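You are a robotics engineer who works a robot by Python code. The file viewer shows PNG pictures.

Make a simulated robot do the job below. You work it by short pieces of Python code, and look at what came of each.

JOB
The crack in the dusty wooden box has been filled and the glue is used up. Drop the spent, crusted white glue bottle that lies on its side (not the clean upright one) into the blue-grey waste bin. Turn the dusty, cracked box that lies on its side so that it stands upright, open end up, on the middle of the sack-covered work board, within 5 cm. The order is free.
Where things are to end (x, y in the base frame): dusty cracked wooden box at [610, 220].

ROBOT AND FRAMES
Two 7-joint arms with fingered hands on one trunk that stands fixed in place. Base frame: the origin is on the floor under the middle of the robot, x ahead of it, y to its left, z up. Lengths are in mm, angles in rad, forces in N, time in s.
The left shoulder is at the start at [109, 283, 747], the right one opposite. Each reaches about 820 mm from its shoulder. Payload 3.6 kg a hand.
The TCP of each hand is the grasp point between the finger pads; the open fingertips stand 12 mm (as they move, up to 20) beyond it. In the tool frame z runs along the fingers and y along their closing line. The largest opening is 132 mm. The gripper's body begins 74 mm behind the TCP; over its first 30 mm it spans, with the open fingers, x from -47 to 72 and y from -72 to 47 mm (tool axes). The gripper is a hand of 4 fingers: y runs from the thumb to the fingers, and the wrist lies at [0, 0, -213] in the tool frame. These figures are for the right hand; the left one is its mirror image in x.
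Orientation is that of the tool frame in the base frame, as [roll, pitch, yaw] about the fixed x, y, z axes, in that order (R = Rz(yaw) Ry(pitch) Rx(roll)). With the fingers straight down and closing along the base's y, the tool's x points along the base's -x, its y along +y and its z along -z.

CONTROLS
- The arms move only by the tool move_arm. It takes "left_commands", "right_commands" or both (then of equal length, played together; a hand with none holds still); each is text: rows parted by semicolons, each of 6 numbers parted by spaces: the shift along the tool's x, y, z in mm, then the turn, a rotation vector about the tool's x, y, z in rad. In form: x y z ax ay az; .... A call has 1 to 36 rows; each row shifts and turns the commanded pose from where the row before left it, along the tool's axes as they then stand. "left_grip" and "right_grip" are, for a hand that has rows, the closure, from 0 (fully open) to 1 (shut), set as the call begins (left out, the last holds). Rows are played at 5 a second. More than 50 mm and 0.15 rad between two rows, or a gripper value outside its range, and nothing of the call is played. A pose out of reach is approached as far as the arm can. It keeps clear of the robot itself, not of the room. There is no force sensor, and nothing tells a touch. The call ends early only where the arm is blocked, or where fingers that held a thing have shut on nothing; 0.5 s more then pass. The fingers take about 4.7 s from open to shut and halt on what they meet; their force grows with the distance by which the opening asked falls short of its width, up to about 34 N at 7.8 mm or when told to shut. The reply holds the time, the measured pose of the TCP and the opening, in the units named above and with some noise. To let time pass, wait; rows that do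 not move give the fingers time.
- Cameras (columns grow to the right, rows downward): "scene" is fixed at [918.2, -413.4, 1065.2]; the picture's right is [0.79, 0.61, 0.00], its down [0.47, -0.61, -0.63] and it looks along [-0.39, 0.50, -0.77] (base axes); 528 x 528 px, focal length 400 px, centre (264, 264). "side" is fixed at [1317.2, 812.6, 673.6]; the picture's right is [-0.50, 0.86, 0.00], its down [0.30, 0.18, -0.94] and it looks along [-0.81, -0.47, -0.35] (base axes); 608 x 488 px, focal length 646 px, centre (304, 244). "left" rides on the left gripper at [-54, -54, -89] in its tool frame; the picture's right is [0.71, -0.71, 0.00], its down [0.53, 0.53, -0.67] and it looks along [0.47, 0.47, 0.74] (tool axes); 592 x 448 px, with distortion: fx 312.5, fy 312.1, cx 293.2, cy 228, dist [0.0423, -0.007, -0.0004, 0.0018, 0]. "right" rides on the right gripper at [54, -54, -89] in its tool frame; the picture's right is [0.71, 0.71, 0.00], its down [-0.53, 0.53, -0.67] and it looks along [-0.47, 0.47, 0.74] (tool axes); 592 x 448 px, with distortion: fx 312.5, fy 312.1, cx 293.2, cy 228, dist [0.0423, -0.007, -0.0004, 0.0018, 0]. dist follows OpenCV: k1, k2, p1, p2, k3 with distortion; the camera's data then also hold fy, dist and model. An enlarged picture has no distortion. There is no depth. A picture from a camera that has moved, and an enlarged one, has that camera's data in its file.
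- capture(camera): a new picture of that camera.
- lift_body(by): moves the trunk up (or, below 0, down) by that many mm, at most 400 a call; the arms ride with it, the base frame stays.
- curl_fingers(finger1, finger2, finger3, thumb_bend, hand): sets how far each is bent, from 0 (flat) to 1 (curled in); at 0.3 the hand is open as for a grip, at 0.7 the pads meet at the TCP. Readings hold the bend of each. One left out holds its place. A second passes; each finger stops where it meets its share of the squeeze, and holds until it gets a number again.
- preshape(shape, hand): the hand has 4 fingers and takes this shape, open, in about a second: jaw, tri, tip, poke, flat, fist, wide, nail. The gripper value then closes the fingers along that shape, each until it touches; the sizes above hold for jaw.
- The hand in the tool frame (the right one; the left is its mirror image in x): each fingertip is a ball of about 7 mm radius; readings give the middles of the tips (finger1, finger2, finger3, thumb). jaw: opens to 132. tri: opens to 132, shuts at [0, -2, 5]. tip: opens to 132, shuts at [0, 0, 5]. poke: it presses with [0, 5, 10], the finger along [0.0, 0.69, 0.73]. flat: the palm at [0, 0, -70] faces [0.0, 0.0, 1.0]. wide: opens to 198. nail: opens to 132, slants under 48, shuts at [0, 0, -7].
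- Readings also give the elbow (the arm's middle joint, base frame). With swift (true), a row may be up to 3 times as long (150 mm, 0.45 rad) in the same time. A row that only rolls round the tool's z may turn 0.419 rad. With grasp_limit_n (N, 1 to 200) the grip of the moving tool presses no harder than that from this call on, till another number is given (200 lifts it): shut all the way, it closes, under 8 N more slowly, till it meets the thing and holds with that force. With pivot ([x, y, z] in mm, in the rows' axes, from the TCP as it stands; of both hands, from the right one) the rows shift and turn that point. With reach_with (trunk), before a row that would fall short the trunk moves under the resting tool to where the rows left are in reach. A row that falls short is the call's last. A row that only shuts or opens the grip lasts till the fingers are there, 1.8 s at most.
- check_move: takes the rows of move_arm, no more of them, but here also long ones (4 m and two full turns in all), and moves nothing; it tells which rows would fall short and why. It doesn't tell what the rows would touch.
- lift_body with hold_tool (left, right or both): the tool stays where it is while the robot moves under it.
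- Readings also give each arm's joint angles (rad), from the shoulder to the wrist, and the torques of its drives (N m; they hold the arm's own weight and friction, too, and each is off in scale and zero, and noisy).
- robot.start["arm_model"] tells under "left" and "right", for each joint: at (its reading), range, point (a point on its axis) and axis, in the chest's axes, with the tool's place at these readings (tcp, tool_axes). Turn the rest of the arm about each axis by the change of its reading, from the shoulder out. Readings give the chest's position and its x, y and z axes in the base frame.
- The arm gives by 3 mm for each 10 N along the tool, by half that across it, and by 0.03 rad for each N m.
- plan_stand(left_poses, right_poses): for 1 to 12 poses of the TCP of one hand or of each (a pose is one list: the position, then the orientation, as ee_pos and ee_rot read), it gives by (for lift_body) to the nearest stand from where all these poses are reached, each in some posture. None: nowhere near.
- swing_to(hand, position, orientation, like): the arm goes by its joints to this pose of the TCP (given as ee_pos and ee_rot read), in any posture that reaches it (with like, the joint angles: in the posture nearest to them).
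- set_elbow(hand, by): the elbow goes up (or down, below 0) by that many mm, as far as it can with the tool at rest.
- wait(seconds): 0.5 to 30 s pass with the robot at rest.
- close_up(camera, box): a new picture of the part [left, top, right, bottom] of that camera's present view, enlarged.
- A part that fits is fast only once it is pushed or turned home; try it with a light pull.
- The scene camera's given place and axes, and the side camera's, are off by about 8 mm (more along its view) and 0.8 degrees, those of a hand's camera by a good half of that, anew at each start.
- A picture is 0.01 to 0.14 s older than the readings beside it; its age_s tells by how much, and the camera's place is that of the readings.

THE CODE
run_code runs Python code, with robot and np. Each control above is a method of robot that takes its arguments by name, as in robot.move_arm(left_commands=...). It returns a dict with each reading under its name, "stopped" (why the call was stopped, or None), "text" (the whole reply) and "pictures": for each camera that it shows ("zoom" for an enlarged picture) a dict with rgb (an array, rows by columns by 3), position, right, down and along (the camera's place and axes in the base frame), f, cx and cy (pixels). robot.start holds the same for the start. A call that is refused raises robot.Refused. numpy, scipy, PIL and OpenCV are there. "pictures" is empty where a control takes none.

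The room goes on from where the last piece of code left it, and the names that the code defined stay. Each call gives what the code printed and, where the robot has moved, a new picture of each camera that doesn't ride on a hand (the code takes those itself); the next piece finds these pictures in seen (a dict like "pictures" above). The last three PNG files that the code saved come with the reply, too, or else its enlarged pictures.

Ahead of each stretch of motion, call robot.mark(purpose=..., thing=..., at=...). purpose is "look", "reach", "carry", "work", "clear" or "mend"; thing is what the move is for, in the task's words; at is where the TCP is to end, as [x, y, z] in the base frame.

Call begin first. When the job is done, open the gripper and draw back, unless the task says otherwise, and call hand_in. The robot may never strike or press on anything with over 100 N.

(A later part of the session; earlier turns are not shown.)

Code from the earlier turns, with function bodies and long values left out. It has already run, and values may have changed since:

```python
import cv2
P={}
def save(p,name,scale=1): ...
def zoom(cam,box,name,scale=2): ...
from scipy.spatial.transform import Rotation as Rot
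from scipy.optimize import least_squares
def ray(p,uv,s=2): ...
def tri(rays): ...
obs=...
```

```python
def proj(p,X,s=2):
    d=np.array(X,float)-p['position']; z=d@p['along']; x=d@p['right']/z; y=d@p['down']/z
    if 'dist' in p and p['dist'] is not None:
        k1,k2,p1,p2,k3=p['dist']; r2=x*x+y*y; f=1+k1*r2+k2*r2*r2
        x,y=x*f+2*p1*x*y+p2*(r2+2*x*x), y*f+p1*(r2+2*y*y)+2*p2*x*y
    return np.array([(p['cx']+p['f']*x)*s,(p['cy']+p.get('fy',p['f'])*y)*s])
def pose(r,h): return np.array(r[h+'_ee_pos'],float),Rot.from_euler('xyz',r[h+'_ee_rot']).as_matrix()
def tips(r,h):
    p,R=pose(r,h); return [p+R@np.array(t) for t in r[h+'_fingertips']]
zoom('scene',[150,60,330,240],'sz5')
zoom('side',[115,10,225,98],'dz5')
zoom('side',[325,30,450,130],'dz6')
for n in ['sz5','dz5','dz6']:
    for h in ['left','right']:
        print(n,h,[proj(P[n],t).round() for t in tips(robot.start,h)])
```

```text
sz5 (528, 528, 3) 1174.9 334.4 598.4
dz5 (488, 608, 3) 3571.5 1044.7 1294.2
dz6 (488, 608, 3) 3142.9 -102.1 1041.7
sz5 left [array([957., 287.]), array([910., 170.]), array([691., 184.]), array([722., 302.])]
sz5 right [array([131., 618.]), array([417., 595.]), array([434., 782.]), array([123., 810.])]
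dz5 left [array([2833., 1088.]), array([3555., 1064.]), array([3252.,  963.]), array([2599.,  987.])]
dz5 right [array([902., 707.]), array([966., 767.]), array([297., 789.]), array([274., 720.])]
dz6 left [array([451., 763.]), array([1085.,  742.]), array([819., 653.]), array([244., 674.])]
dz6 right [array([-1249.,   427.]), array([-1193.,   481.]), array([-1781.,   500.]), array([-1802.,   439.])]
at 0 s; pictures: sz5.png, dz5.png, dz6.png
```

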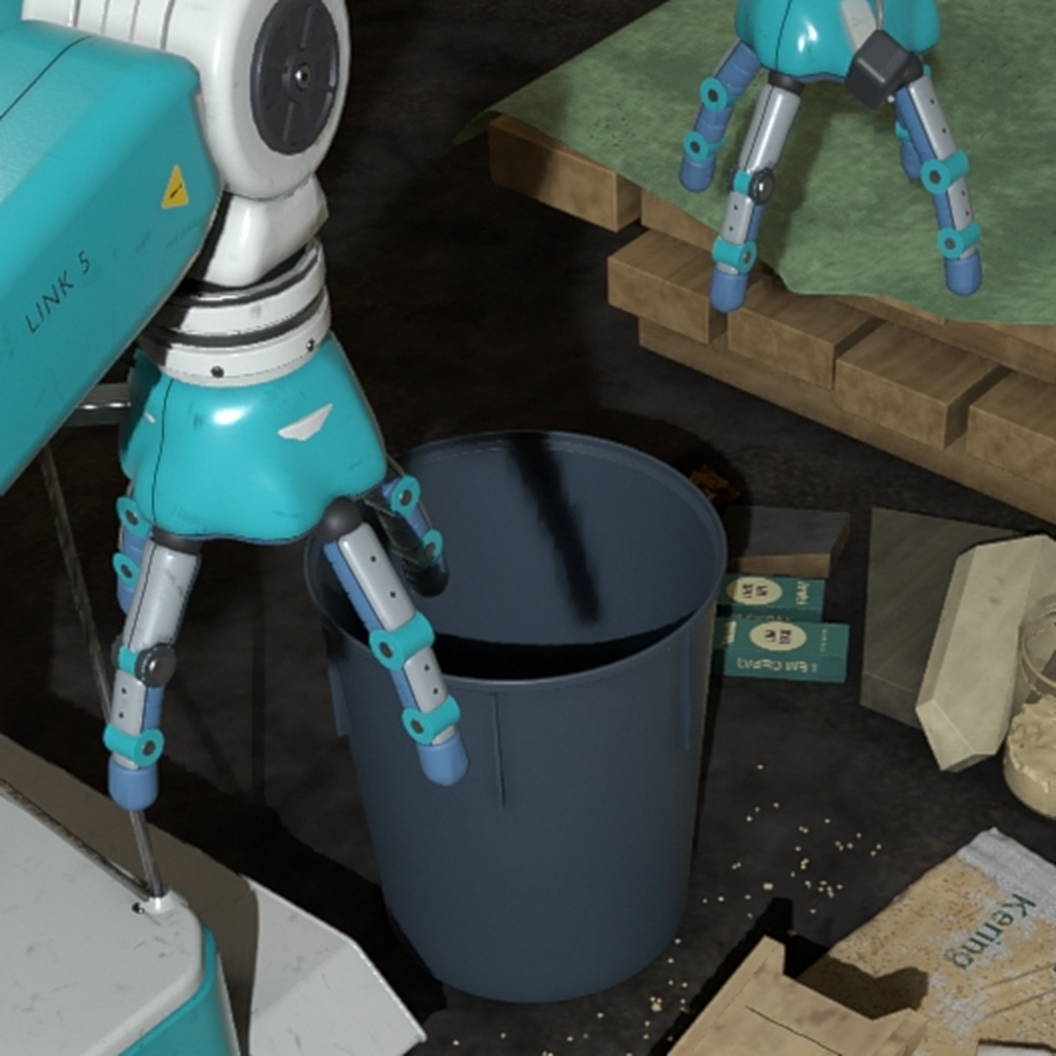

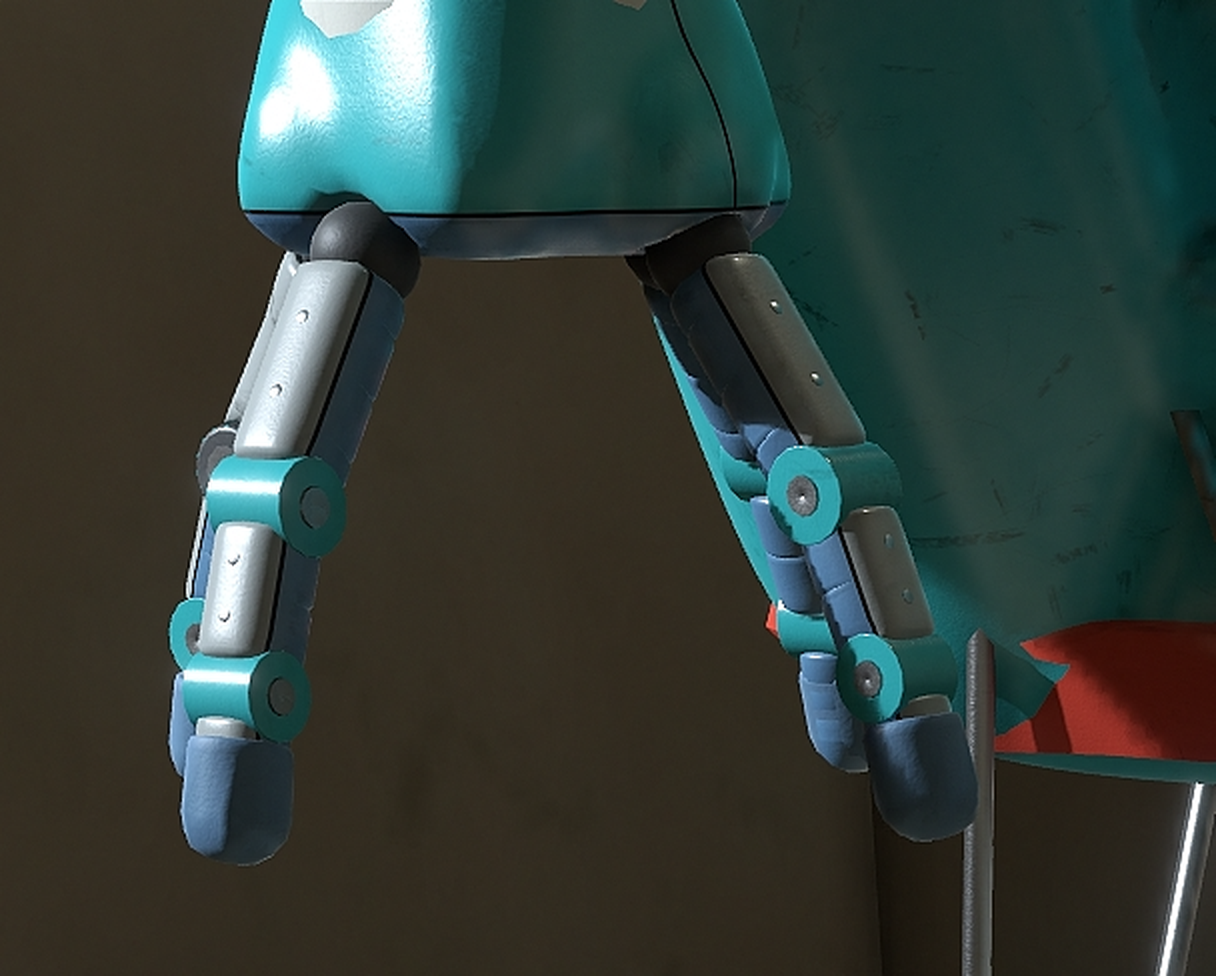

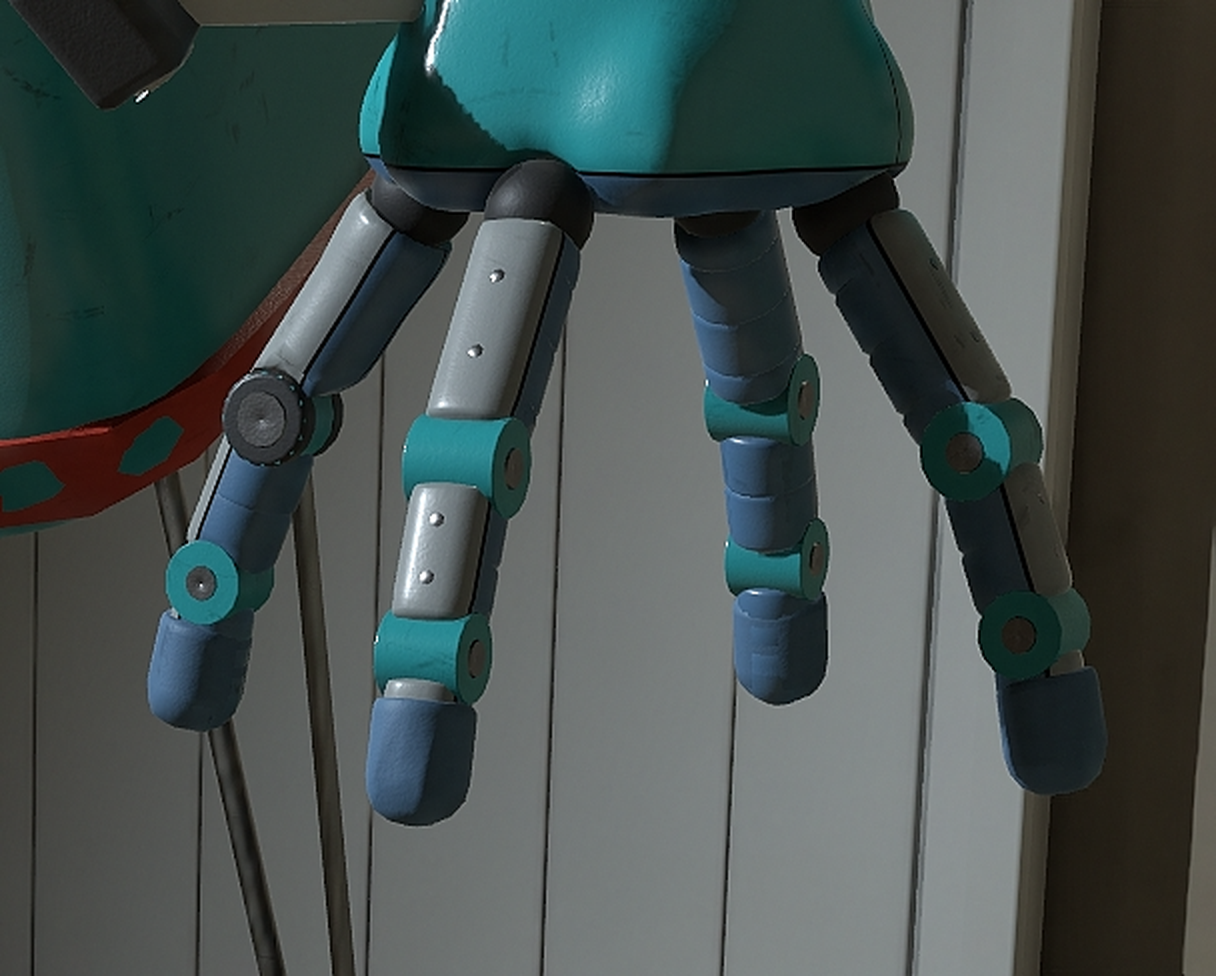

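```python
camof=lambda n:{'s':'scene','d':'side','r':'right','l':'left'}[n[0]]
CAMS=['scene','side','right','left']
corr={c:np.zeros(6) for c in CAMS}
def cp(n,cr=None):
    p=P[n]; c=(cr or corr)[camof(n)]
    M=np.array([p['right'],p['down'],p['along']]).T
    M2=M@Rot.from_rotvec(c[3:]).as_matrix()
    q=dict(p); q['position']=p['position']+M@c[:3]; q['right'],q['down'],q['along']=M2.T
    return q
TL=tips(robot.start,'left');TR=tips(robot.start,'right')
known=[('dz5',(237,818),TR[2]),('dz5',(926,795),TR[1]),('dz6',(418,779),TL[0]),('dz6',(1054,749),TL[1]),('dz6',(780,663),TL[2]),('dz6',(197,687),TL[3]),
('sz5',(964,280),TL[0]),('sz5',(696,178),TL[2]),('sz5',(727,296),TL[3]),('sz5',(428,578),TR[1]),('sz5',(447,764),TR[2]),('sz5',(133,790),TR[3])]
obs['tip']=[('sz4',(546,590)),('rz2',(421,861))]
obs['cap']=[('sz4',(490,585)),('rz2',(440,833)),('dz4',(612,667))]
obs['G']=[('sz2',(795,563)),('dz4',(169,281))]
obs['F'].append(('rz2',(147,298)))
obs['u1']=[('sz3',(166,692)),('dz3',(508,103)),('rz3',(383,298))]
obs['u2']=[('sz3',(335,542)),('dz3',(779,243)),('rz3',(541,441))]
obs['u3']=[('sz3',(544,700)),('dz3',(397,446)),('rz3',(386,533))]
obs['u4']=[('sz3',(305,481)),('dz3',(904,210)),('rz3',(604,433))]
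obs['u5']=[('sz3',(535,608)),('dz3',(589,433)),('rz3',(472,543))]
obs['u6']=[('sz3',(650,440)),('dz3',(979,572)),('rz3',(629,637))]
obs['u7']=[('sz3',(424,326)),('rz3',(764,539))]
obs['u8']=[('sz3',(496,316)),('rz3',(767,587))]
obs['u9']=[('sz3',(604,175)),('rz3',(900,674))]
obs['u10']=[('sz3',(772,48)),('rz3',(1001,783))]
obs['corner']=[('sz4',(294,73)),('left0',(317*4/3,158*4/3))]
def BA(verbose=True):
    global corr,X
    keys=list(obs)
    X0=np.array([tri([ray(cp(n),uv) for n,uv in obs[k]])[0] for k in keys])
    def res(x):
        cr={c:x[6*i:6*i+6] for i,c in enumerate(CAMS)}; Xs=x[24:].reshape(-1,3); r=[]
        cache={}
        def e(n,uv,Xw,sig):
            if n not in cache: cache[n]=cp(n,cr)
            q=cache[n]; dist=(Xw-q['position'])@q['along']
            return (proj(q,Xw)-np.array(uv))/2/q['f']*dist/sig
        for c in CAMS:
            s=1 if c in('scene','side') else .55
            r+=list(cr[c][:3]/(np.array([5,5,8])*s))+list(cr[c][3:]/(0.009*s))
        for n,uv,Xw in known: r+=list(e(n,uv,Xw,1.5))
        for k,Xw in zip(keys,Xs):
            for n,uv in obs[k]: r+=list(e(n,uv,Xw,0.8))
        return np.array(r)
    s=least_squares(res,np.r_[np.concatenate([corr[c] for c in CAMS]),X0.ravel()],x_scale='jac',loss='soft_l1',f_scale=2)
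    corr={c:s.x[6*i:6*i+6] for i,c in enumerate(CAMS)}
    X={k:v for k,v in zip(keys,s.x[24:].reshape(-1,3))}
    if verbose:
        print(corr,s.cost)
        for k in keys: print(k,X[k].round(1),tri([ray(cp(n),uv) for n,uv in obs[k]])[1])
        print([round(float(np.linalg.norm(np.cross(Xw-ray(cp(n),uv)[0],ray(cp(n),uv)[1]))),1) for n,uv,Xw in known])
BA()
```

```text
{'scene': array([  2.933,   8.239, -14.868,  -0.001,  -0.005,  -0.004]), 'side': array([ 1.744, -1.97 ,  7.658,  0.003,  0.003,  0.006]), 'right': array([ 2.523, -3.153,  9.791,  0.013, -0.008, -0.003]), 'left': array([-3.115,  0.194, -1.7  ,  0.   , -0.007, -0.002])} 36.11677910878366
A [389.4 209.6 108.2] [1.3, 0.3, 1.5]
B [485.4 213.1 108. ] [0.9, 0.7, 0.9]
C [377.3 374.9 123. ] [0.3, 0.4, 0.4]
D [486.7 378.3 122.5] [0.5, 0.2, 0.3]
E [389.3 215.4  13.1] [0.4, 0.4]
F [486.4 219.3  14.3] [1.5, 0.9, 1.8]
G [486.9 382.7  12.7] [0.6, 0.6]
c1 [398.6 326.7 119. ] [0.2, 0.1, 0.2]
c2 [469.1 328.4 118.8] [0.1, 0.2, 0.2]
tip [559.3 489.4  23.5] [0.0, 0.0]
cap [545.4 481.4  23.3] [0.3, 0.8, 0.6]
u1 [705.9 116.8 178.7] [0.4, 0.2, 0.4]
u2 [720.7 215.  177.9] [0.4, 0.9, 1.1]
u3 [818.6 200.9 177.5] [0.7, 0.4, 0.8]
u4 [696.9 231.6 179. ] [0.9, 0.7, 1.3]
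u5 [796.2 234.1 178.2] [0.4, 1.0, 0.9]
u6 [793.8 334.8 177.9] [0.4, 0.3, 0.4]
u7 [694.4 329.6 179.6] [0.7, 0.7]
u8 [715.3 352.9 180.8] [0.3, 0.3]
u9 [713.9 451.7 180. ] [0.2, 0.2]
u10 [737.4 568.4 179.3] [0.4, 0.4]
corner [374.3 640.8  16.4] [0.3, 0.3]
[0.2, 2.2, 0.6, 0.8, 0.9, 1.6, 1.3, 1.2, 1.0, 1.0, 1.5, 1.4]
at 0 s; pictures: none, as the robot has not moved
```

```python
def onz(n,uv,z):
    o,d=ray(cp(n),uv); return o+d*(z-o[2])/d[2]
print('bottle',[onz('sz4',uv,23.4).round(1) for uv in [(255,565),(258,517),(252,612),(398,530),(392,626),(462,583),(546,590)]])
print('bottle side',[onz('dz4',uv,23.4).round(1) for uv in [(448,365),(683,360),(472,545),(712,530)]])
# bin rim
rim=[('sz5',uv) for uv in [(540,431),(640,452),(705,497),(727,555),(700,620),(620,669),(500,689),(305,570),(325,622),(440,445)]]+[('left0',(u*4/3,v*4/3)) for u,v in [(471,260),(490,320),(570,351),(660,336),(500,188),(560,130),(640,103)]]+[('d0',(2*u,2*v)) for u,v in [(361,222),(410,207),(460,212),(385,242),(415,248)]]
def rr(x): return [np.linalg.norm(onz(n,uv,x[2])[:2]-x[:2])-x[3] for n,uv in rim]
s=least_squares(rr,[220,430,260,100]);print('bin',s.x,s.fun.round(1));BIN=s.x
Rz=lambda a:Rot.from_euler('z',a,degrees=True).as_matrix()
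Rx=lambda a:Rot.from_euler('x',a,degrees=True).as_matrix()
Ry=lambda a:Rot.from_euler('y',a,degrees=True).as_matrix()
R0=np.diag([-1.,1,-1])
eul=lambda R:list(Rot.from_matrix(R).as_euler('xyz'))
def ps(*poses):
    try:
        r=robot.plan_stand(left_poses=[[float(v) for v in list(p)+eul(R)] for p,R in poses]); return r['text']
    except robot.Refused as e: return 'REF '+str(e)
for th in [30,40,45]:
    Rg=Rz(2)@Rx(-th)@Rz(-90)@R0
    Rp=Rz(-90)@Rx(87.6)@Rx(-th)@Rz(-90)@R0
    print(th,Rg[:,2],Rp[:,2],ps(([434,315,98],Rg)),'|',ps(([578,220,113],Rp)))
for t in [0,10,20,30,40]:
    Rb=Rz(31)@Ry(-t)@Rz(180)@R0
    print(t,Rb[:,2],ps(([505,457,33],Rb)))
```

```text
bottle [array([486.4, 445.3,  23.4]), array([476.5, 462.1,  23.4]), array([496. , 429.1,  23.4]), array([512.3, 483.2,  23.4]), array([531.2, 449.6,  23.4]), array([538.5, 476.6,  23.4]), array([559.4, 489.4,  23.4])]
bottle side [array([497.6, 433.4,  23.4]), array([480.1, 461.9,  23.4]), array([532.3, 453.8,  23.4]), array([513.1, 481. ,  23.4])]
bin [166.821 414.065 270.365 120.863] [ 0.8  0.3 -0.6 -1.   0.6  0.7  1.6 -1.2  0.3 -3.1 -0.2  2.8 -5.  -3.4 -4.  -2.  -2.1 -2.2  3.3  7.2  1.6  5.6]
30 [ 0.017 -0.5   -0.866] [ 0.844  0.    -0.536] by: None | by: None
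40 [ 0.022 -0.642 -0.766] [ 0.738  0.    -0.674] by: None | by: None
45 [ 0.025 -0.707 -0.707] [ 0.677  0.    -0.736] by: None | by: None
0 [ 0.  0. -1.] by: None
10 [ 0.149  0.089 -0.985] by: None
20 [ 0.293  0.176 -0.94 ] by: None
30 [ 0.429  0.258 -0.866] by: None
40 [ 0.551  0.331 -0.766] by: None
at 0 s; pictures: scene, side
```

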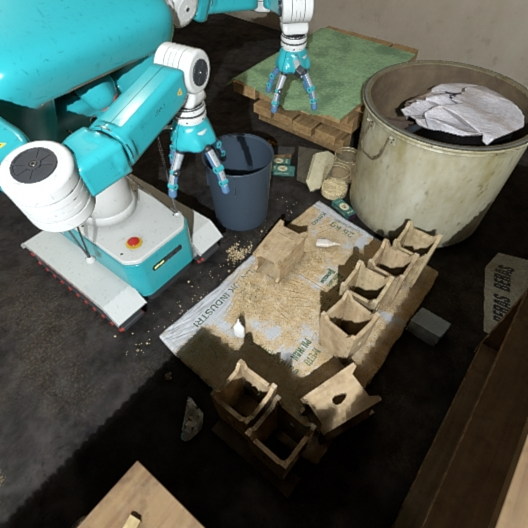

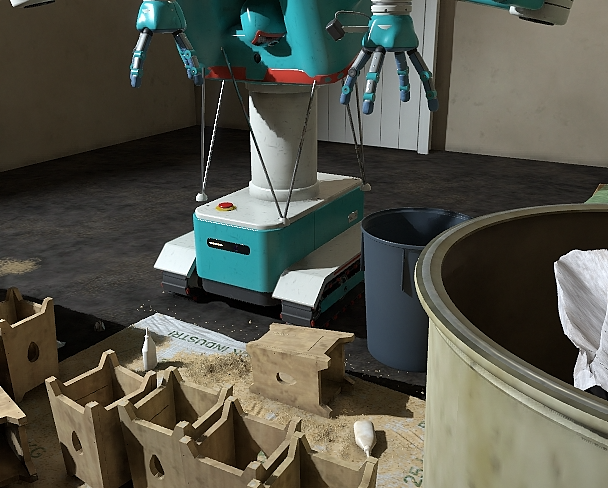

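```python
def rowstr(poses,p0,Ra):
    rows=[];p,R=np.array(p0,float),Ra
    for q,Q in poses:
        d=R.T@(np.array(q,float)-p); w=Rot.from_matrix(R.T@Q).as_rotvec()
        rows.append(' '.join(['%.2f'%v for v in d]+['%.5f'%v for v in w])); p,R=np.array(q,float),Q
    return '; '.join(rows)
cur=pose(robot.start,'left')
def chk(poses,frm=None):
    frm=frm or cur
    try: return robot.check_move(left_commands=rowstr(poses,*frm))['text']
    except robot.Refused as e: return 'REF '+str(e)
print(ps(cur))
for z in [300,200,150,100,50,30]:
    print(z,ps(([434,315,z],R0)),ps(([505,457,z],R0)),ps(([600,220,z],R0)))
th=40
Rg=Rz(2)@Rx(-th)@Rz(-90)@R0
Rp=Rz(-90)@Rx(87.6)@Rx(-th)@Rz(-90)@R0
print(chk([([434,315,98],Rg)]))
print(chk([([434,315,200],Rg),([578,220,113],Rp)]))
print(chk([([505,457,33],Rz(31)@R0)]))
print(chk([([505,457,33],Rz(31)@Ry(-30)@R0)]))
```

```text
by: 0.0
300 by: 0.0 by: 0.0 by: 0.0
200 by: 0.0 by: 0.0 by: None
150 by: 0.0 by: None by: None
100 by: 0.0 by: None by: None
50 by: None by: None by: None
30 by: None by: None by: None
every row is in reach
left fingertips at the last pose, as now bent (base frame): [[436.0, 256.0, 142.0], [507.0, 314.0, 95.0], [432.0, 368.0, 48.0], [361.0, 309.0, 95.0]]
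every row is in reach
left fingertips at the last pose, as now bent (base frame): [[533.0, 220.0, 57.0], [582.0, 147.0, 111.0], [631.0, 220.0, 165.0], [582.0, 293.0, 111.0]]
left hand would fall short: row 1 (row 1: the arm is stretched; short by 57.0 mm and 0.07 rad; no clear posture reaches the last pose from here; with reach_with the robot looks for a place from which the rows are in reach)
left fingertips at the last pose, as now bent (base frame): [[567.0, 495.0, 29.0], [467.0, 519.0, 29.0], [442.0, 419.0, 29.0], [542.0, 394.0, 29.0]]
left hand would fall short: row 1 (row 1: the arm is stretched; short by 15.0 mm and 0.017 rad; no clear posture reaches the last pose from here; with reach_with the robot looks for a place from which the rows are in reach)
left fingertips at the last pose, as now bent (base frame): [[561.0, 491.0, 66.0], [469.0, 521.0, 30.0], [453.0, 426.0, -7.0], [545.0, 396.0, 30.0]]
at 0 s; pictures: scene, side
```

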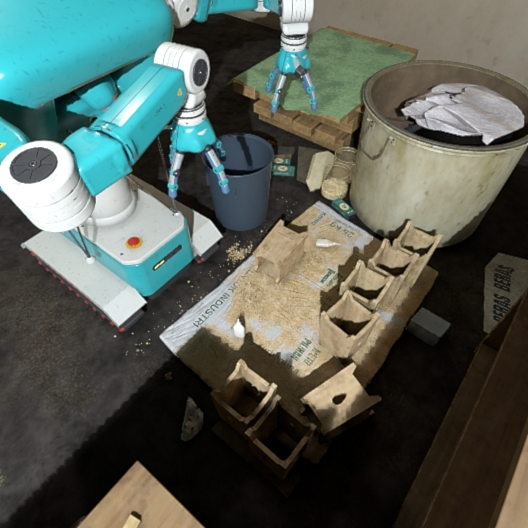

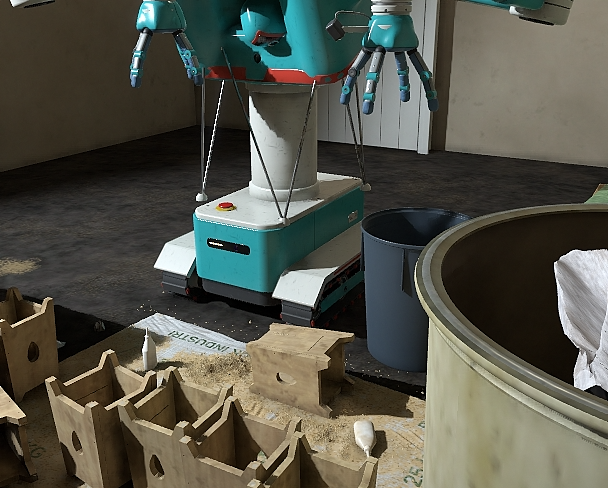

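```python
AM=robot.start['arm_model']['left']
def fk(q,r):
    C=np.array(r['chest axes']).T; c=np.array(r['chest position'])
    R=np.eye(3);t=np.zeros(3);pts=[]
    for i in range(7):
        a=np.array(AM['axis'][i]);p=np.array(AM['point'][i]); pts.append(c+C@(R@p+t))
        Ri=Rot.from_rotvec(a/np.linalg.norm(a)*(q[i]-AM['at'][i])).as_matrix()
        t=R@(p-Ri@p)+t; R=R@Ri
    return c+C@(R@np.array(AM['tcp'])+t), C@R@np.array(AM['tool_axes']).T, np.array(pts)
print(fk(robot.start['left_joint angles'],robot.start))
rim=[('s0',uv) for uv in [(722,195),(750,148),(830,122),(930,130),(1020,160),(760,257),(850,297),(960,312),(1040,298)]]+[('d0',(2*u,2*v)) for u,v in [(415,272),(440,235),(500,212),(580,204),(440,325),(520,380),(600,415)]]
s=least_squares(rr,[700,900,400,300]);print('barrel',s.x,s.fun.round(1));BAR=s.x
print('upright bottle',onz('rz4',(345,235),13),onz('s0',(478,668),13))
# box model fit: frame origin at foot centre, z up the box
def boxpts(d):
    a,b,a2,b2,L=d
    return {'A':(-a,-a2,0),'B':(a,-a2,0),'C':(-b,-b2,L),'D':(b,-b2,L),'E':(-a,a2,0),'F':(a,a2,0),'G':(b,b2,L),'H':(-b,b2,L)}
bo={k:obs[k] for k in 'ABCDEFG'}
def rb(x):
    R=Rot.from_rotvec(x[3:6]).as_matrix();B=boxpts(x[6:]);r=[]
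    for k,o in bo.items():
        Xw=x[:3]+R@np.array(B[k])
        for n,uv in o:
            oo,d=ray(cp(n),uv); r+=list(np.cross(Xw-oo,d))
    return r
s=least_squares(rb,[437,215,60,-1.53,0,0,48,55,48,55,165]);print(s.x,np.abs(s.fun).max())
BD=s.x[6:];Bp=s.x[:3];BR=Rot.from_rotvec(s.x[3:6]).as_matrix();print(BR,Rot.from_matrix(BR).as_euler('xyz',degrees=True))
for k,v in boxpts(BD).items(): print(k,(Bp+BR@np.array(v)).round(1))
for nm,o in {'n1':[('sz2',(522,218)),('dz2',(927,218)),('rz2',(678,554))],'n2':[('sz2',(705,311)),('dz2',(787,361)),('rz2',(512,681))],'f1':[('sz2',(252,562)),('dz2',(279,146)),('rz2',(385,250))],'f2':[('sz2',(404,643)),('dz2',(166,238)),('rz2',(250,378))],'hole_tip':[('sz2',(673,573)),('dz2',(529,632))],'hole_b':[('sz2',(590,665)),('dz2',(338,580))]}.items():
    Xw,e=tri([ray(cp(n),uv) for n,uv in o]);print(nm,Xw.round(1),(BR.T@(Xw-Bp)).round(1),e)
```

```text
(array([365.555, 415.078, 535.53 ]), array([[-1.   ,  0.001,  0.003],
       [ 0.001,  1.   , -0.   ],
       [-0.003, -0.   , -1.   ]]), array([[106.099, 213.796, 748.516],
       [109.613, 281.795, 747.226],
       [110.111, 373.691, 729.812],
       [140.3  , 588.672, 691.883],
       [225.97 , 547.338, 708.684],
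       [364.964, 415.186, 748.378],
       [365.149, 415.084, 693.388]]))
barrel [654.835 866.031 425.224 275.815] [ -5.8  -9.3   3.5   2.    5.    9.9   9.7   9.3   5.5  -4.7  -4.6  -0.4   2.   -4.   -7.3 -10.6]
upright bottle [503.186  -1.88   13.   ] [503.743   0.088  13.   ]
[437.647 214.34   60.725  -1.526  -0.027   0.025  48.252  54.856  46.869  55.033 164.671] 3.029358130996428
[[ 0.999  0.001 -0.033]
 [ 0.033  0.045  0.998]
 [ 0.003 -0.999  0.045]] [-87.425  -0.148   1.904]
A [389.4 210.6 107.4]
B [485.8 213.8 107.7]
C [377.3 374.5 123. ]
D [486.9 378.1 123.2]
E [389.5 214.8  13.8]
F [485.9 218.1  14. ]
G [487.  383.1  13.3]
H [377.4 379.4  13. ]
n1 [402.7 357.1 121.5] [-30.  -54.3 146.4] [0.2, 0.4, 0.4]
n2 [463.8 359.7 122.4] [ 31.1 -55.1 147.1] [1.1, 0.5, 1.3]
f1 [413.8 220.3 107.1] [-23.5 -46.1   8.9] [1.8, 2.0, 1.6]
f2 [462.6 223.4 109.3] [ 25.4 -48.1  10.4] [0.4, 0.5, 0.4]
hole_tip [485.5 318.2  64.9] [ 51.3   0.5 102.3] [0.6, 0.6]
hole_b [486.6 277.7  64.4] [51.  -0.8 61.7] [0.9, 0.9]
at 0 s; pictures: none, as the robot has not moved
```

```python
def show(r,keys=('stopped','t','left_ee_pos','left_ee_rot','left_grip_width','left_bend','left_fingertips','left_joint angles','left_joint torques','left_elbow','chest position','trunk travel left (down, up)')):
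    for k in keys: print(k,r.get(k))
th=28
Rt_b=np.array([[0,np.sin(np.radians(th)),np.cos(np.radians(th))],[1,0,0],[0,np.cos(np.radians(th)),-np.sin(np.radians(th))]]).T
print(np.linalg.det(Rt_b))
tip_b=np.array([0,-51.6+25,90.]); tcp_b=tip_b-8*Rt_b[:,2]
Pg=Bp+BR@tcp_b;Rg=BR@Rt_b;print(Pg,Rg)
robot.mark(purpose='reach',thing='dusty cracked wooden box',at=[float(v) for v in Pg.round()])
r=robot.lift_body(by=-33);print(r['text'])
r=robot.preshape(shape='tip',hand='left');show(r)
```

```text
1.0000000000000002
[434.487 306.435  98.567] [[-0.029  0.999  0.017]
 [ 0.903  0.033 -0.429]
 [-0.429  0.003 -0.903]]
t: 1.7
left_ee_pos: [367.3, 415.8, 499.8]
left_ee_rot: [3.138, -0.002, -3.141]
left_grip_width: 132.1
left_shape: jaw
left_bend: [0.3, 0.3, 0.3, 0.3]
left_fingertips: [[-73.3, -0.7, 4.8], [0.8, 73.0, 5.7], [72.7, 0.5, 5.4], [0.4, -72.2, 5.2]]
left_joint angles: [0.082, 1.457, 0.48, 2.37, 1.534, -1.7, 2.34]
left_joint torques: [3.83, 8.4, 5.04, -0.26, -0.04, 0.0, 0.27]
left_elbow: [138.4, 594.2, 682.1]
right_ee_pos: [418.4, 16.1, 522.4]
right_ee_rot: [-3.141, -0.001, 3.139]
right_grip_width: 131.9
right_shape: jaw
right_bend: [0.3, 0.3, 0.3, 0.3]
right_fingertips: [[71.8, 0.2, 5.4], [-0.2, 71.7, 4.8], [-71.8, -0.2, 5.2], [-0.4, -73.3, 4.9]]
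right_joint angles: [1.789, 0.408, -1.023, 1.887, 1.401, -1.878, 0.22]
right_joint torques: [15.33, 2.1, 4.93, 2.52, 0.01, -0.17, 0.01]
right_elbow: [450.4, -260.0, 657.6]
trunk travel left (down, up): [0.0, 676.0]
chest position: [100.2, 1.0, 723.2]
chest axes: [[0.8813, -0.0002, -0.4726], [0.0002, 1.0, -0.0001], [0.4726, 0.0, 0.8813]]
stopped None
t 2.6
left_ee_pos [365.4, 416.5, 500.1]
left_ee_rot [3.138, -0.002, -3.141]
left_grip_width 132.1
left_bend [0.08, 0.3, 0.08, 0.21]
left_fingertips [[-93.8, -0.6, -8.2], [0.8, 73.0, 5.7], [94.2, -0.5, -7.2], [0.4, -72.2, 5.2]]
left_joint angles [0.079, 1.454, 0.483, 2.372, 1.532, -1.702, 2.34]
left_joint torques [3.28, 8.38, 5.04, -0.15, -0.04, 0.0, 0.27]
left_elbow [140.2, 594.8, 680.4]
chest position [100.2, 1.0, 723.2]
trunk travel left (down, up) [0.0, 676.0]
at 3 s; pictures: scene, side
```

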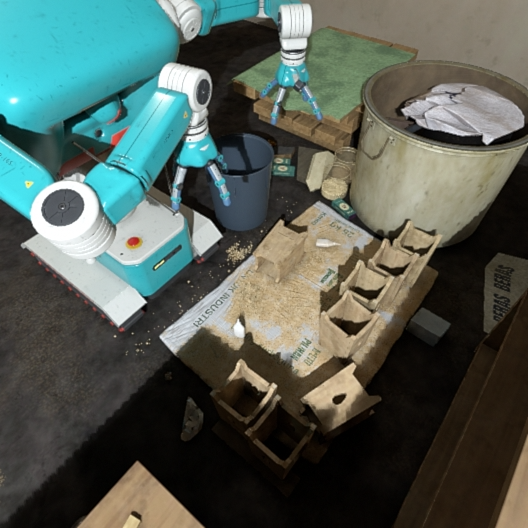

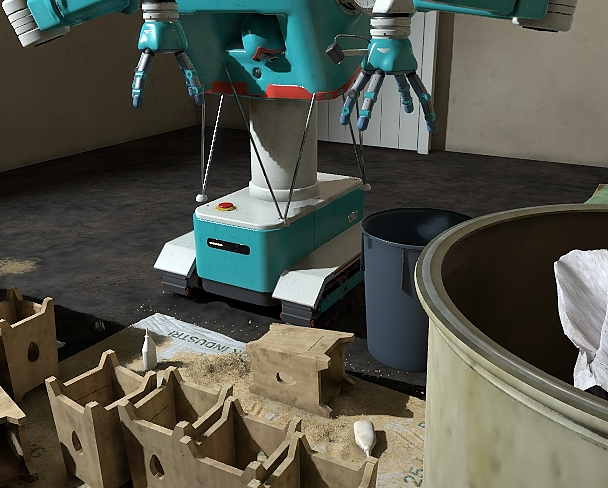

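```python
from scipy.spatial.transform import Slerp
last=r; cur=pose(r,'left')
def slerp(Ra,Rb,t): return Ra@Rot.from_rotvec(Rot.from_matrix(Ra.T@Rb).as_rotvec()*t).as_matrix()
def line(a,b,n): return [(a[0]+(b[0]-a[0])*t,slerp(a[1],b[1],t)) for t in np.arange(1,n+1)/n]
BRf=Rz(-90);Bpf=np.array([607,220,13.5])
Pp=Bpf+BRf@tcp_b;Rp=BRf@Rt_b;print(Pp,Rp)
pre=(Pg-90*Rg[:,2],Rg)
up=np.array([0,0,1.])
path=line(cur,pre,6)+[(Pg,Rg),(Pg+50*up,Rg)]+line((Pg+50*up,Rg),(Pp+35*up,Rp),8)+[(Pp,Rp),(Pp-70*Rp[:,2],Rp)]
print(chk(path))
for t in [0,5,10,13,16,20,25]:
    Rb=Rz(31)@Ry(-t)@Rz(180)@R0
    print(t,chk(path+[(np.array([460,400,200.]),Rb),(np.array([504,456,33.]),Rb)]).split('\n')[0])
```

```text
[573.336 220.    107.256] [[ 0.469  0.     0.883]
 [ 0.    -1.     0.   ]
 [ 0.883  0.    -0.469]]
every row is in reach
left fingertips at the last pose, as now bent (base frame): [[461.0, 218.0, 64.0], [516.0, 145.0, 141.0], [549.0, 218.0, 230.0], [516.0, 291.0, 141.0]]
0 left hand would fall short: row 20 (row 20: the arm is stretched; short by 18.0 mm and 0.0 rad; no clear posture reaches the last pose from here; with reach_with the robot looks for a place from which the rows are in reach)
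5 left hand would fall short: row 20 (row 20: the arm is stretched; short by 6.0 mm and 0.0 rad; no clear posture reaches the last pose from here; with reach_with the robot looks for a place from which the rows are in reach)
10 every row is in reach
13 every row is in reach
16 every row is in reach
20 every row is in reach
25 every row is in reach
at 3 s; pictures: scene, side
```

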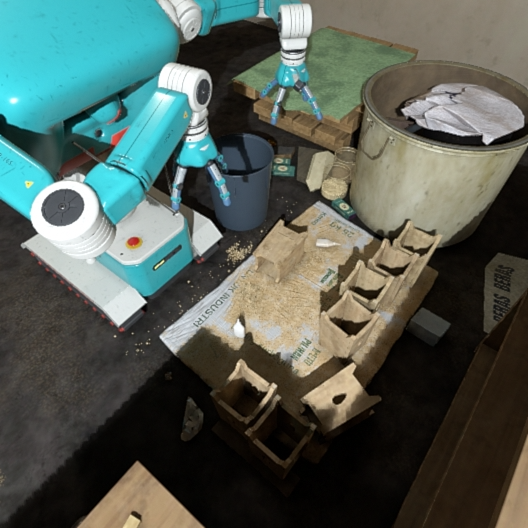

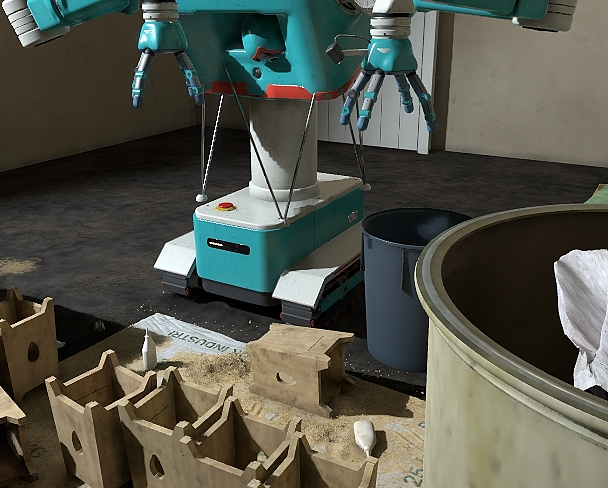

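```python
cmd=(np.array([366.0,416.2,500.0]),cur[1])
def ease(n,k=0.6):
    t=np.arange(1,n+1)/n; return (1-k)*t+k*(0.5-0.5*np.cos(np.pi*t))
def bez(pts,t):
    pts=[np.array(p,float) for p in pts]
    while len(pts)>1: pts=[a+(b-a)*t for a,b in zip(pts[:-1],pts[1:])]
    return pts[0]
def steps(poses):
    ps_=[cmd]+poses
    return max(np.linalg.norm(b[0]-a[0]) for a,b in zip(ps_,ps_[1:])),max(Rot.from_matrix(a[1].T@b[1]).magnitude() for a,b in zip(ps_,ps_[1:]))
def go(poses,**kw):
    global cmd,last
    r=robot.move_arm(left_commands=rowstr(poses,*cmd),**kw); last=r
    m=pose(r,'left'); cmd=poses[-1]
    print('err',(m[0]-cmd[0]).round(1),Rot.from_matrix(m[1]@cmd[1].T).as_rotvec().round(3))
    if r['stopped']: print(r['text'])
    else: show(r)
    return r
def cap(cam,name,scale=2):
    P[name]=robot.capture(camera=cam)['pictures'][cam]; save(P[name],name+'.png',scale)
pre=(Pg-75*Rg[:,2],Rg)
poses=[(bez([cmd[0],pre[0]-90*Rg[:,2],pre[0]],t),slerp(cmd[1],Rg,t)) for t in ease(15,0.5)]
print(steps(poses))
go(poses)
cap('left','l1')
zoom('side',[220,230,460,423],'dz7')
zoom('scene',[230,150,380,300],'sz7')
```

```text
(np.float64(33.124077048891934), 0.13609488569058642)
err [-2.4 -2.6  2.6] [-0.002  0.002  0.004]
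stopped None
t 6.5
left_ee_pos [430.8, 336.0, 168.9]
left_ee_rot [3.141, 0.446, 1.608]
left_grip_width 131.6
left_bend [0.05, 0.3, 0.05, 0.3]
left_fingertips [[-96.0, -0.1, -9.9], [0.8, 73.0, 5.7], [96.7, 0.1, -10.1], [0.4, -72.2, 5.2]]
left_joint angles [0.525, 0.93, -0.529, 1.475, 1.346, -0.967, 0.206]
left_joint torques [5.48, 8.26, 4.37, 2.45, 0.25, -0.01, 0.3]
left_elbow [188.7, 509.0, 504.2]
chest position [100.2, 1.0, 723.2]
trunk travel left (down, up) [0.0, 676.0]
dz7 (488, 608, 3) 1633.8 213.0 35.4
sz7 (528, 528, 3) 1409.8 119.7 401.3
at 7 s; pictures: scene, side, l1.png, dz7.png, sz7.png
```

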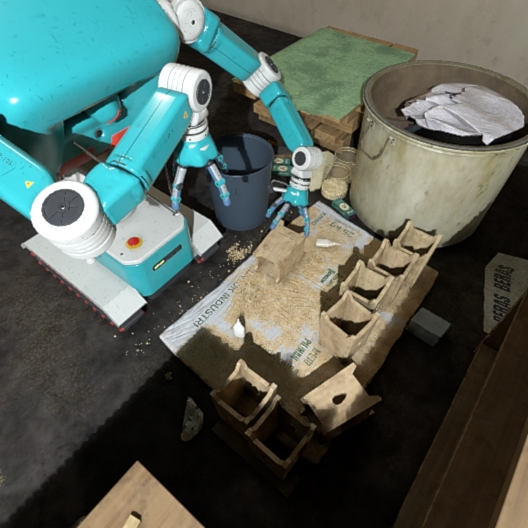

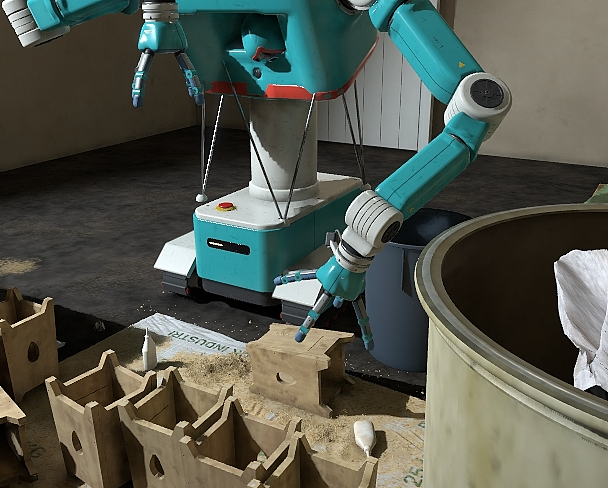

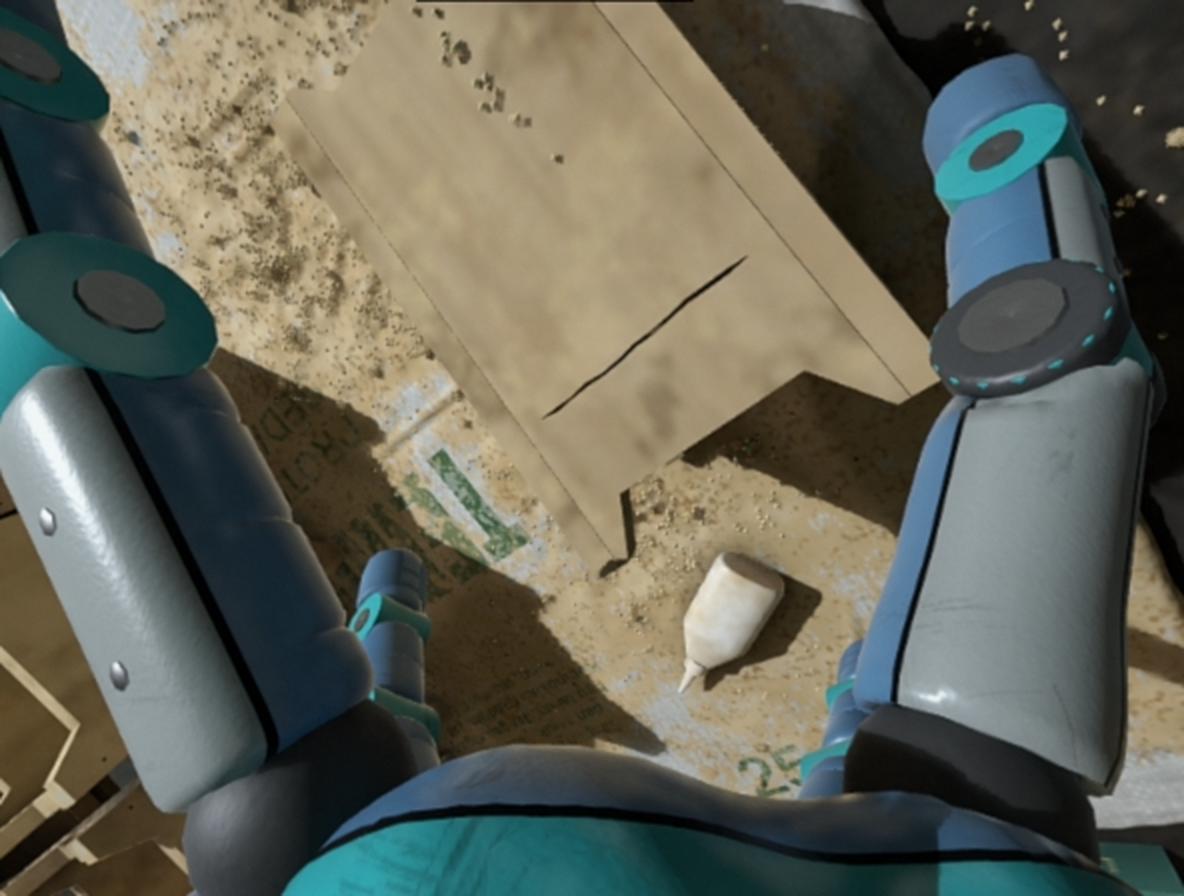

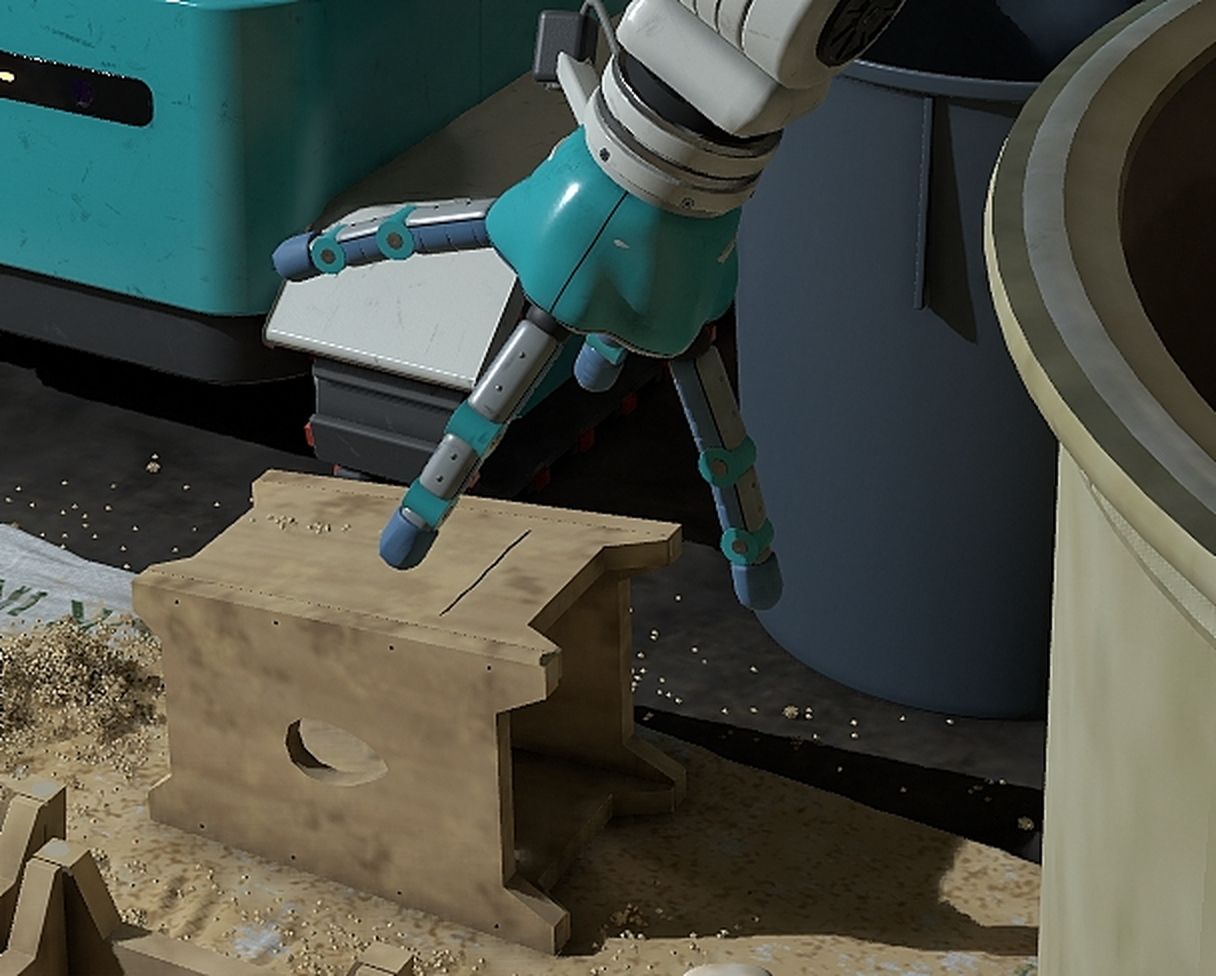

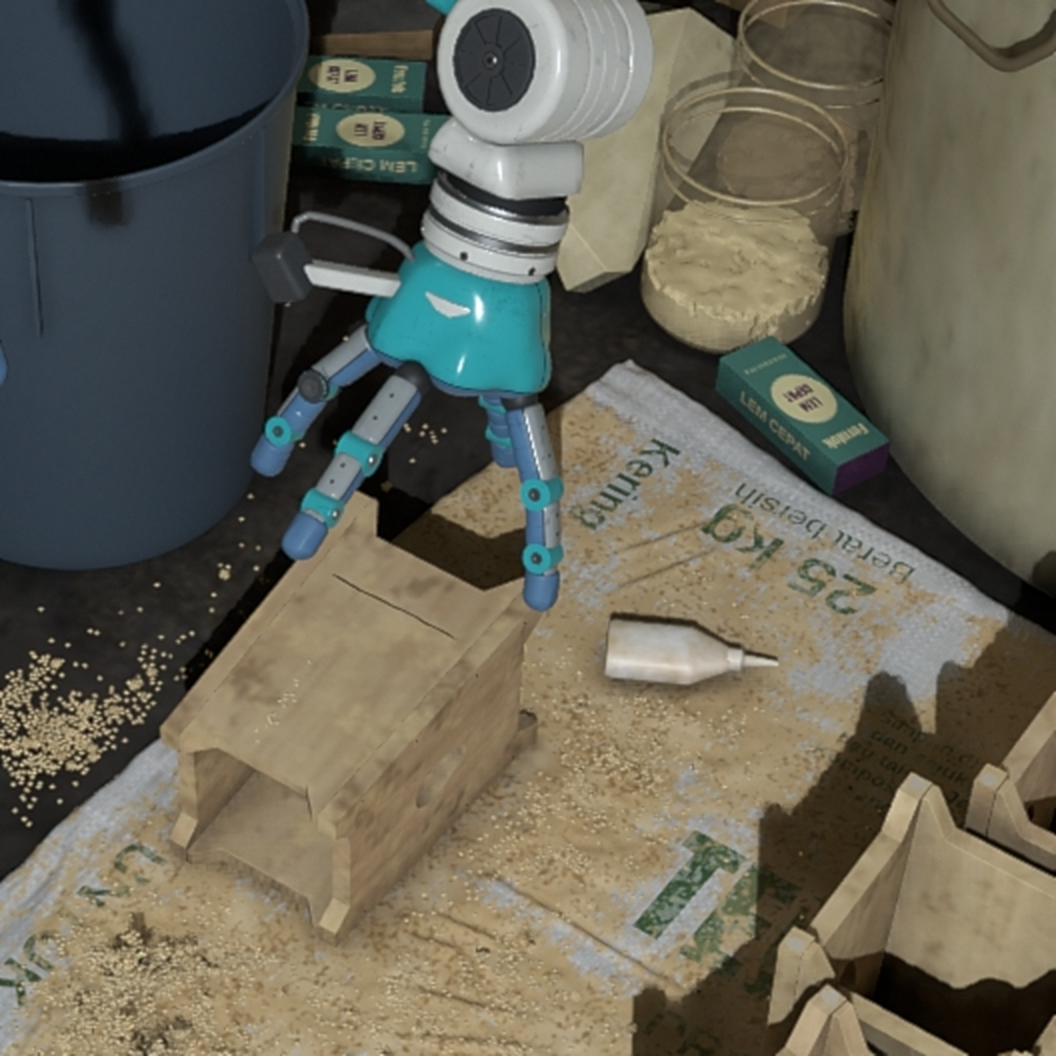

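```python
T=tips(last,'left')
k2=[('dz7',(293,259),T[0]),('dz7',(402,547),T[1]),('dz7',(759,590),T[2]),('dz7',(595,372),T[3]),('sz7',(300,543),T[0]),('sz7',(541,595),T[1]),('sz7',(266,461),T[3])]
for n,uv,Xw in k2: print(n,uv,proj(cp(n),Xw).round())
known+=k2
obs['c1'].append(('l1',(747,257)));obs['c2'].append(('l1',(543,418)));obs['tip'].append(('l1',(680,692)));obs['cap'].append(('l1',(690,673)))
obs['n1']=[('sz2',(522,218)),('dz2',(927,218)),('rz2',(678,554)),('l1',(805,371))]
obs['B'].append(('l1',(272,121)))
BA()
bo={k:obs[k] for k in 'ABCDEFG'}
s=least_squares(rb,[437,215,60,-1.53,0,0,48,55,48,55,165]);print(s.x,np.abs(s.fun).max())
```

```text
dz7 (293, 259) [301. 262.]
dz7 (402, 547) [408. 548.]
dz7 (759, 590) [761. 589.]
dz7 (595, 372) [598. 373.]
sz7 (300, 543) [300. 543.]
sz7 (541, 595) [538. 595.]
sz7 (266, 461) [270. 461.]
{'scene': array([  2.957,   8.659, -14.369,  -0.   ,  -0.005,  -0.003]), 'side': array([ 1.045, -2.042,  7.29 ,  0.002,  0.005,  0.005]), 'right': array([ 3.184, -3.355,  9.913,  0.013, -0.008, -0.002]), 'left': array([-2.867,  1.234, -5.226, -0.001, -0.004, -0.005])} 41.13490711061365
A [388.7 210.3 107.5] [1.3, 0.4, 1.5]
B [484.8 213.7 107.4] [0.9, 0.8, 1.0, 0.2]
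C [376.6 375.5 122.5] [0.3, 0.3, 0.3]
D [486.1 378.9 122. ] [0.6, 0.3, 0.3]
E [388.5 216.   12.4] [0.4, 0.4]
F [485.6 220.   13.5] [1.5, 0.8, 1.7]
G [486.2 383.4  11.9] [0.7, 0.7]
c1 [397.9 327.4 118.4] [0.2, 0.0, 0.3, 0.2]
c2 [468.4 329.1 118.1] [0.1, 0.2, 0.1, 0.1]
tip [558.7 490.1  22.5] [0.1, 0.2, 0.3]
cap [545.1 481.8  23. ] [0.5, 0.9, 0.4, 0.7]
u1 [705.4 117.2 177.9] [0.4, 0.2, 0.4]
u2 [720.2 215.4 177.2] [0.4, 0.9, 1.1]
u3 [818.2 201.3 176.7] [0.7, 0.4, 0.8]
u4 [696.4 232.  178.3] [0.9, 0.7, 1.3]
u5 [795.7 234.5 177.4] [0.4, 1.1, 0.9]
u6 [793.4 335.2 177.3] [0.4, 0.3, 0.4]
u7 [694.  330.  178.9] [0.7, 0.7]
u8 [714.9 353.3 180.1] [0.3, 0.3]
u9 [713.5 452.2 179.4] [0.2, 0.2]
u10 [737.  568.9 178.6] [0.4, 0.4]
corner [373.1 642.5  14.8] [0.4, 0.4]
n1 [401.8 357.8 120.9] [0.3, 0.4, 0.2, 0.4]
[0.5, 2.6, 0.9, 1.0, 0.7, 1.3, 1.3, 1.1, 1.0, 1.0, 1.5, 1.3, 2.1, 1.2, 0.7, 0.2, 0.2, 1.4, 2.0]
[436.899 214.899  60.016  -1.525  -0.027   0.024  48.265  54.871  46.995  55.068 164.811] 3.0443702636283376
at 7 s; pictures: none, as the robot has not moved
```

```python
BD=s.x[6:];Bp=s.x[:3];BR=Rot.from_rotvec(s.x[3:6]).as_matrix()
Pg=Bp+BR@tcp_b;Rg=BR@Rt_b
m=pose(last,'left');cmd=(m[0],slerp(cmd[1],m[1],.5))
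go([(cmd[0]+(Pg-cmd[0])*t,slerp(cmd[1],Rg,t)) for t in ease(5,0.7)])
go([cmd],left_grip=1.0)
cap('left','l2')
zoom('side',[220,270,420,431],'dz8')
zoom('scene',[235,185,345,295],'sz8')
```

```text
err [ 0.4  1.7 -0.5] [-0.004  0.003 -0.006]
stopped None
t 7.9
left_ee_pos [434.2, 308.7, 97.4]
left_ee_rot [-3.141, 0.447, 1.598]
left_grip_width 131.6
left_bend [0.05, 0.3, 0.05, 0.3]
left_fingertips [[-96.0, -0.1, -9.9], [0.8, 73.0, 5.7], [96.7, 0.1, -10.1], [0.4, -72.2, 5.2]]
left_joint angles [0.611, 0.737, -0.592, 1.176, 1.321, -0.894, 0.049]
left_joint torques [6.19, 6.71, 3.31, 2.58, 0.19, -0.01, 0.33]
left_elbow [209.3, 456.9, 468.0]
chest position [100.3, 1.0, 723.2]
trunk travel left (down, up) [0.0, 676.0]
err [ 0.2  1.7 -0.3] [-0.004  0.002 -0.005]
stopped None
t 10.2
left_ee_pos [434.0, 308.7, 97.6]
left_ee_rot [3.141, 0.447, 1.598]
left_grip_width 95.1
left_bend [0.14, 0.4, 0.14, 0.43]
left_fingertips [[-88.5, -0.7, -3.0], [0.2, 56.0, 4.7], [88.0, 0.1, -2.3], [0.1, -54.0, 5.3]]
left_joint angles [0.609, 0.737, -0.59, 1.178, 1.319, -0.892, 0.051]
left_joint torques [6.44, 6.8, 3.79, 2.18, 0.18, 0.03, 0.29]
left_elbow [208.1, 460.8, 464.7]
chest position [100.3, 1.0, 723.2]
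trunk travel left (down, up) [0.0, 676.0]
dz8 (488, 608, 3) 1958.5 255.5 -78.8
sz8 (528, 528, 3) 1922.5 139.2 379.2
at 10 s; pictures: scene, side, l2.png, dz8.png, sz8.png
```

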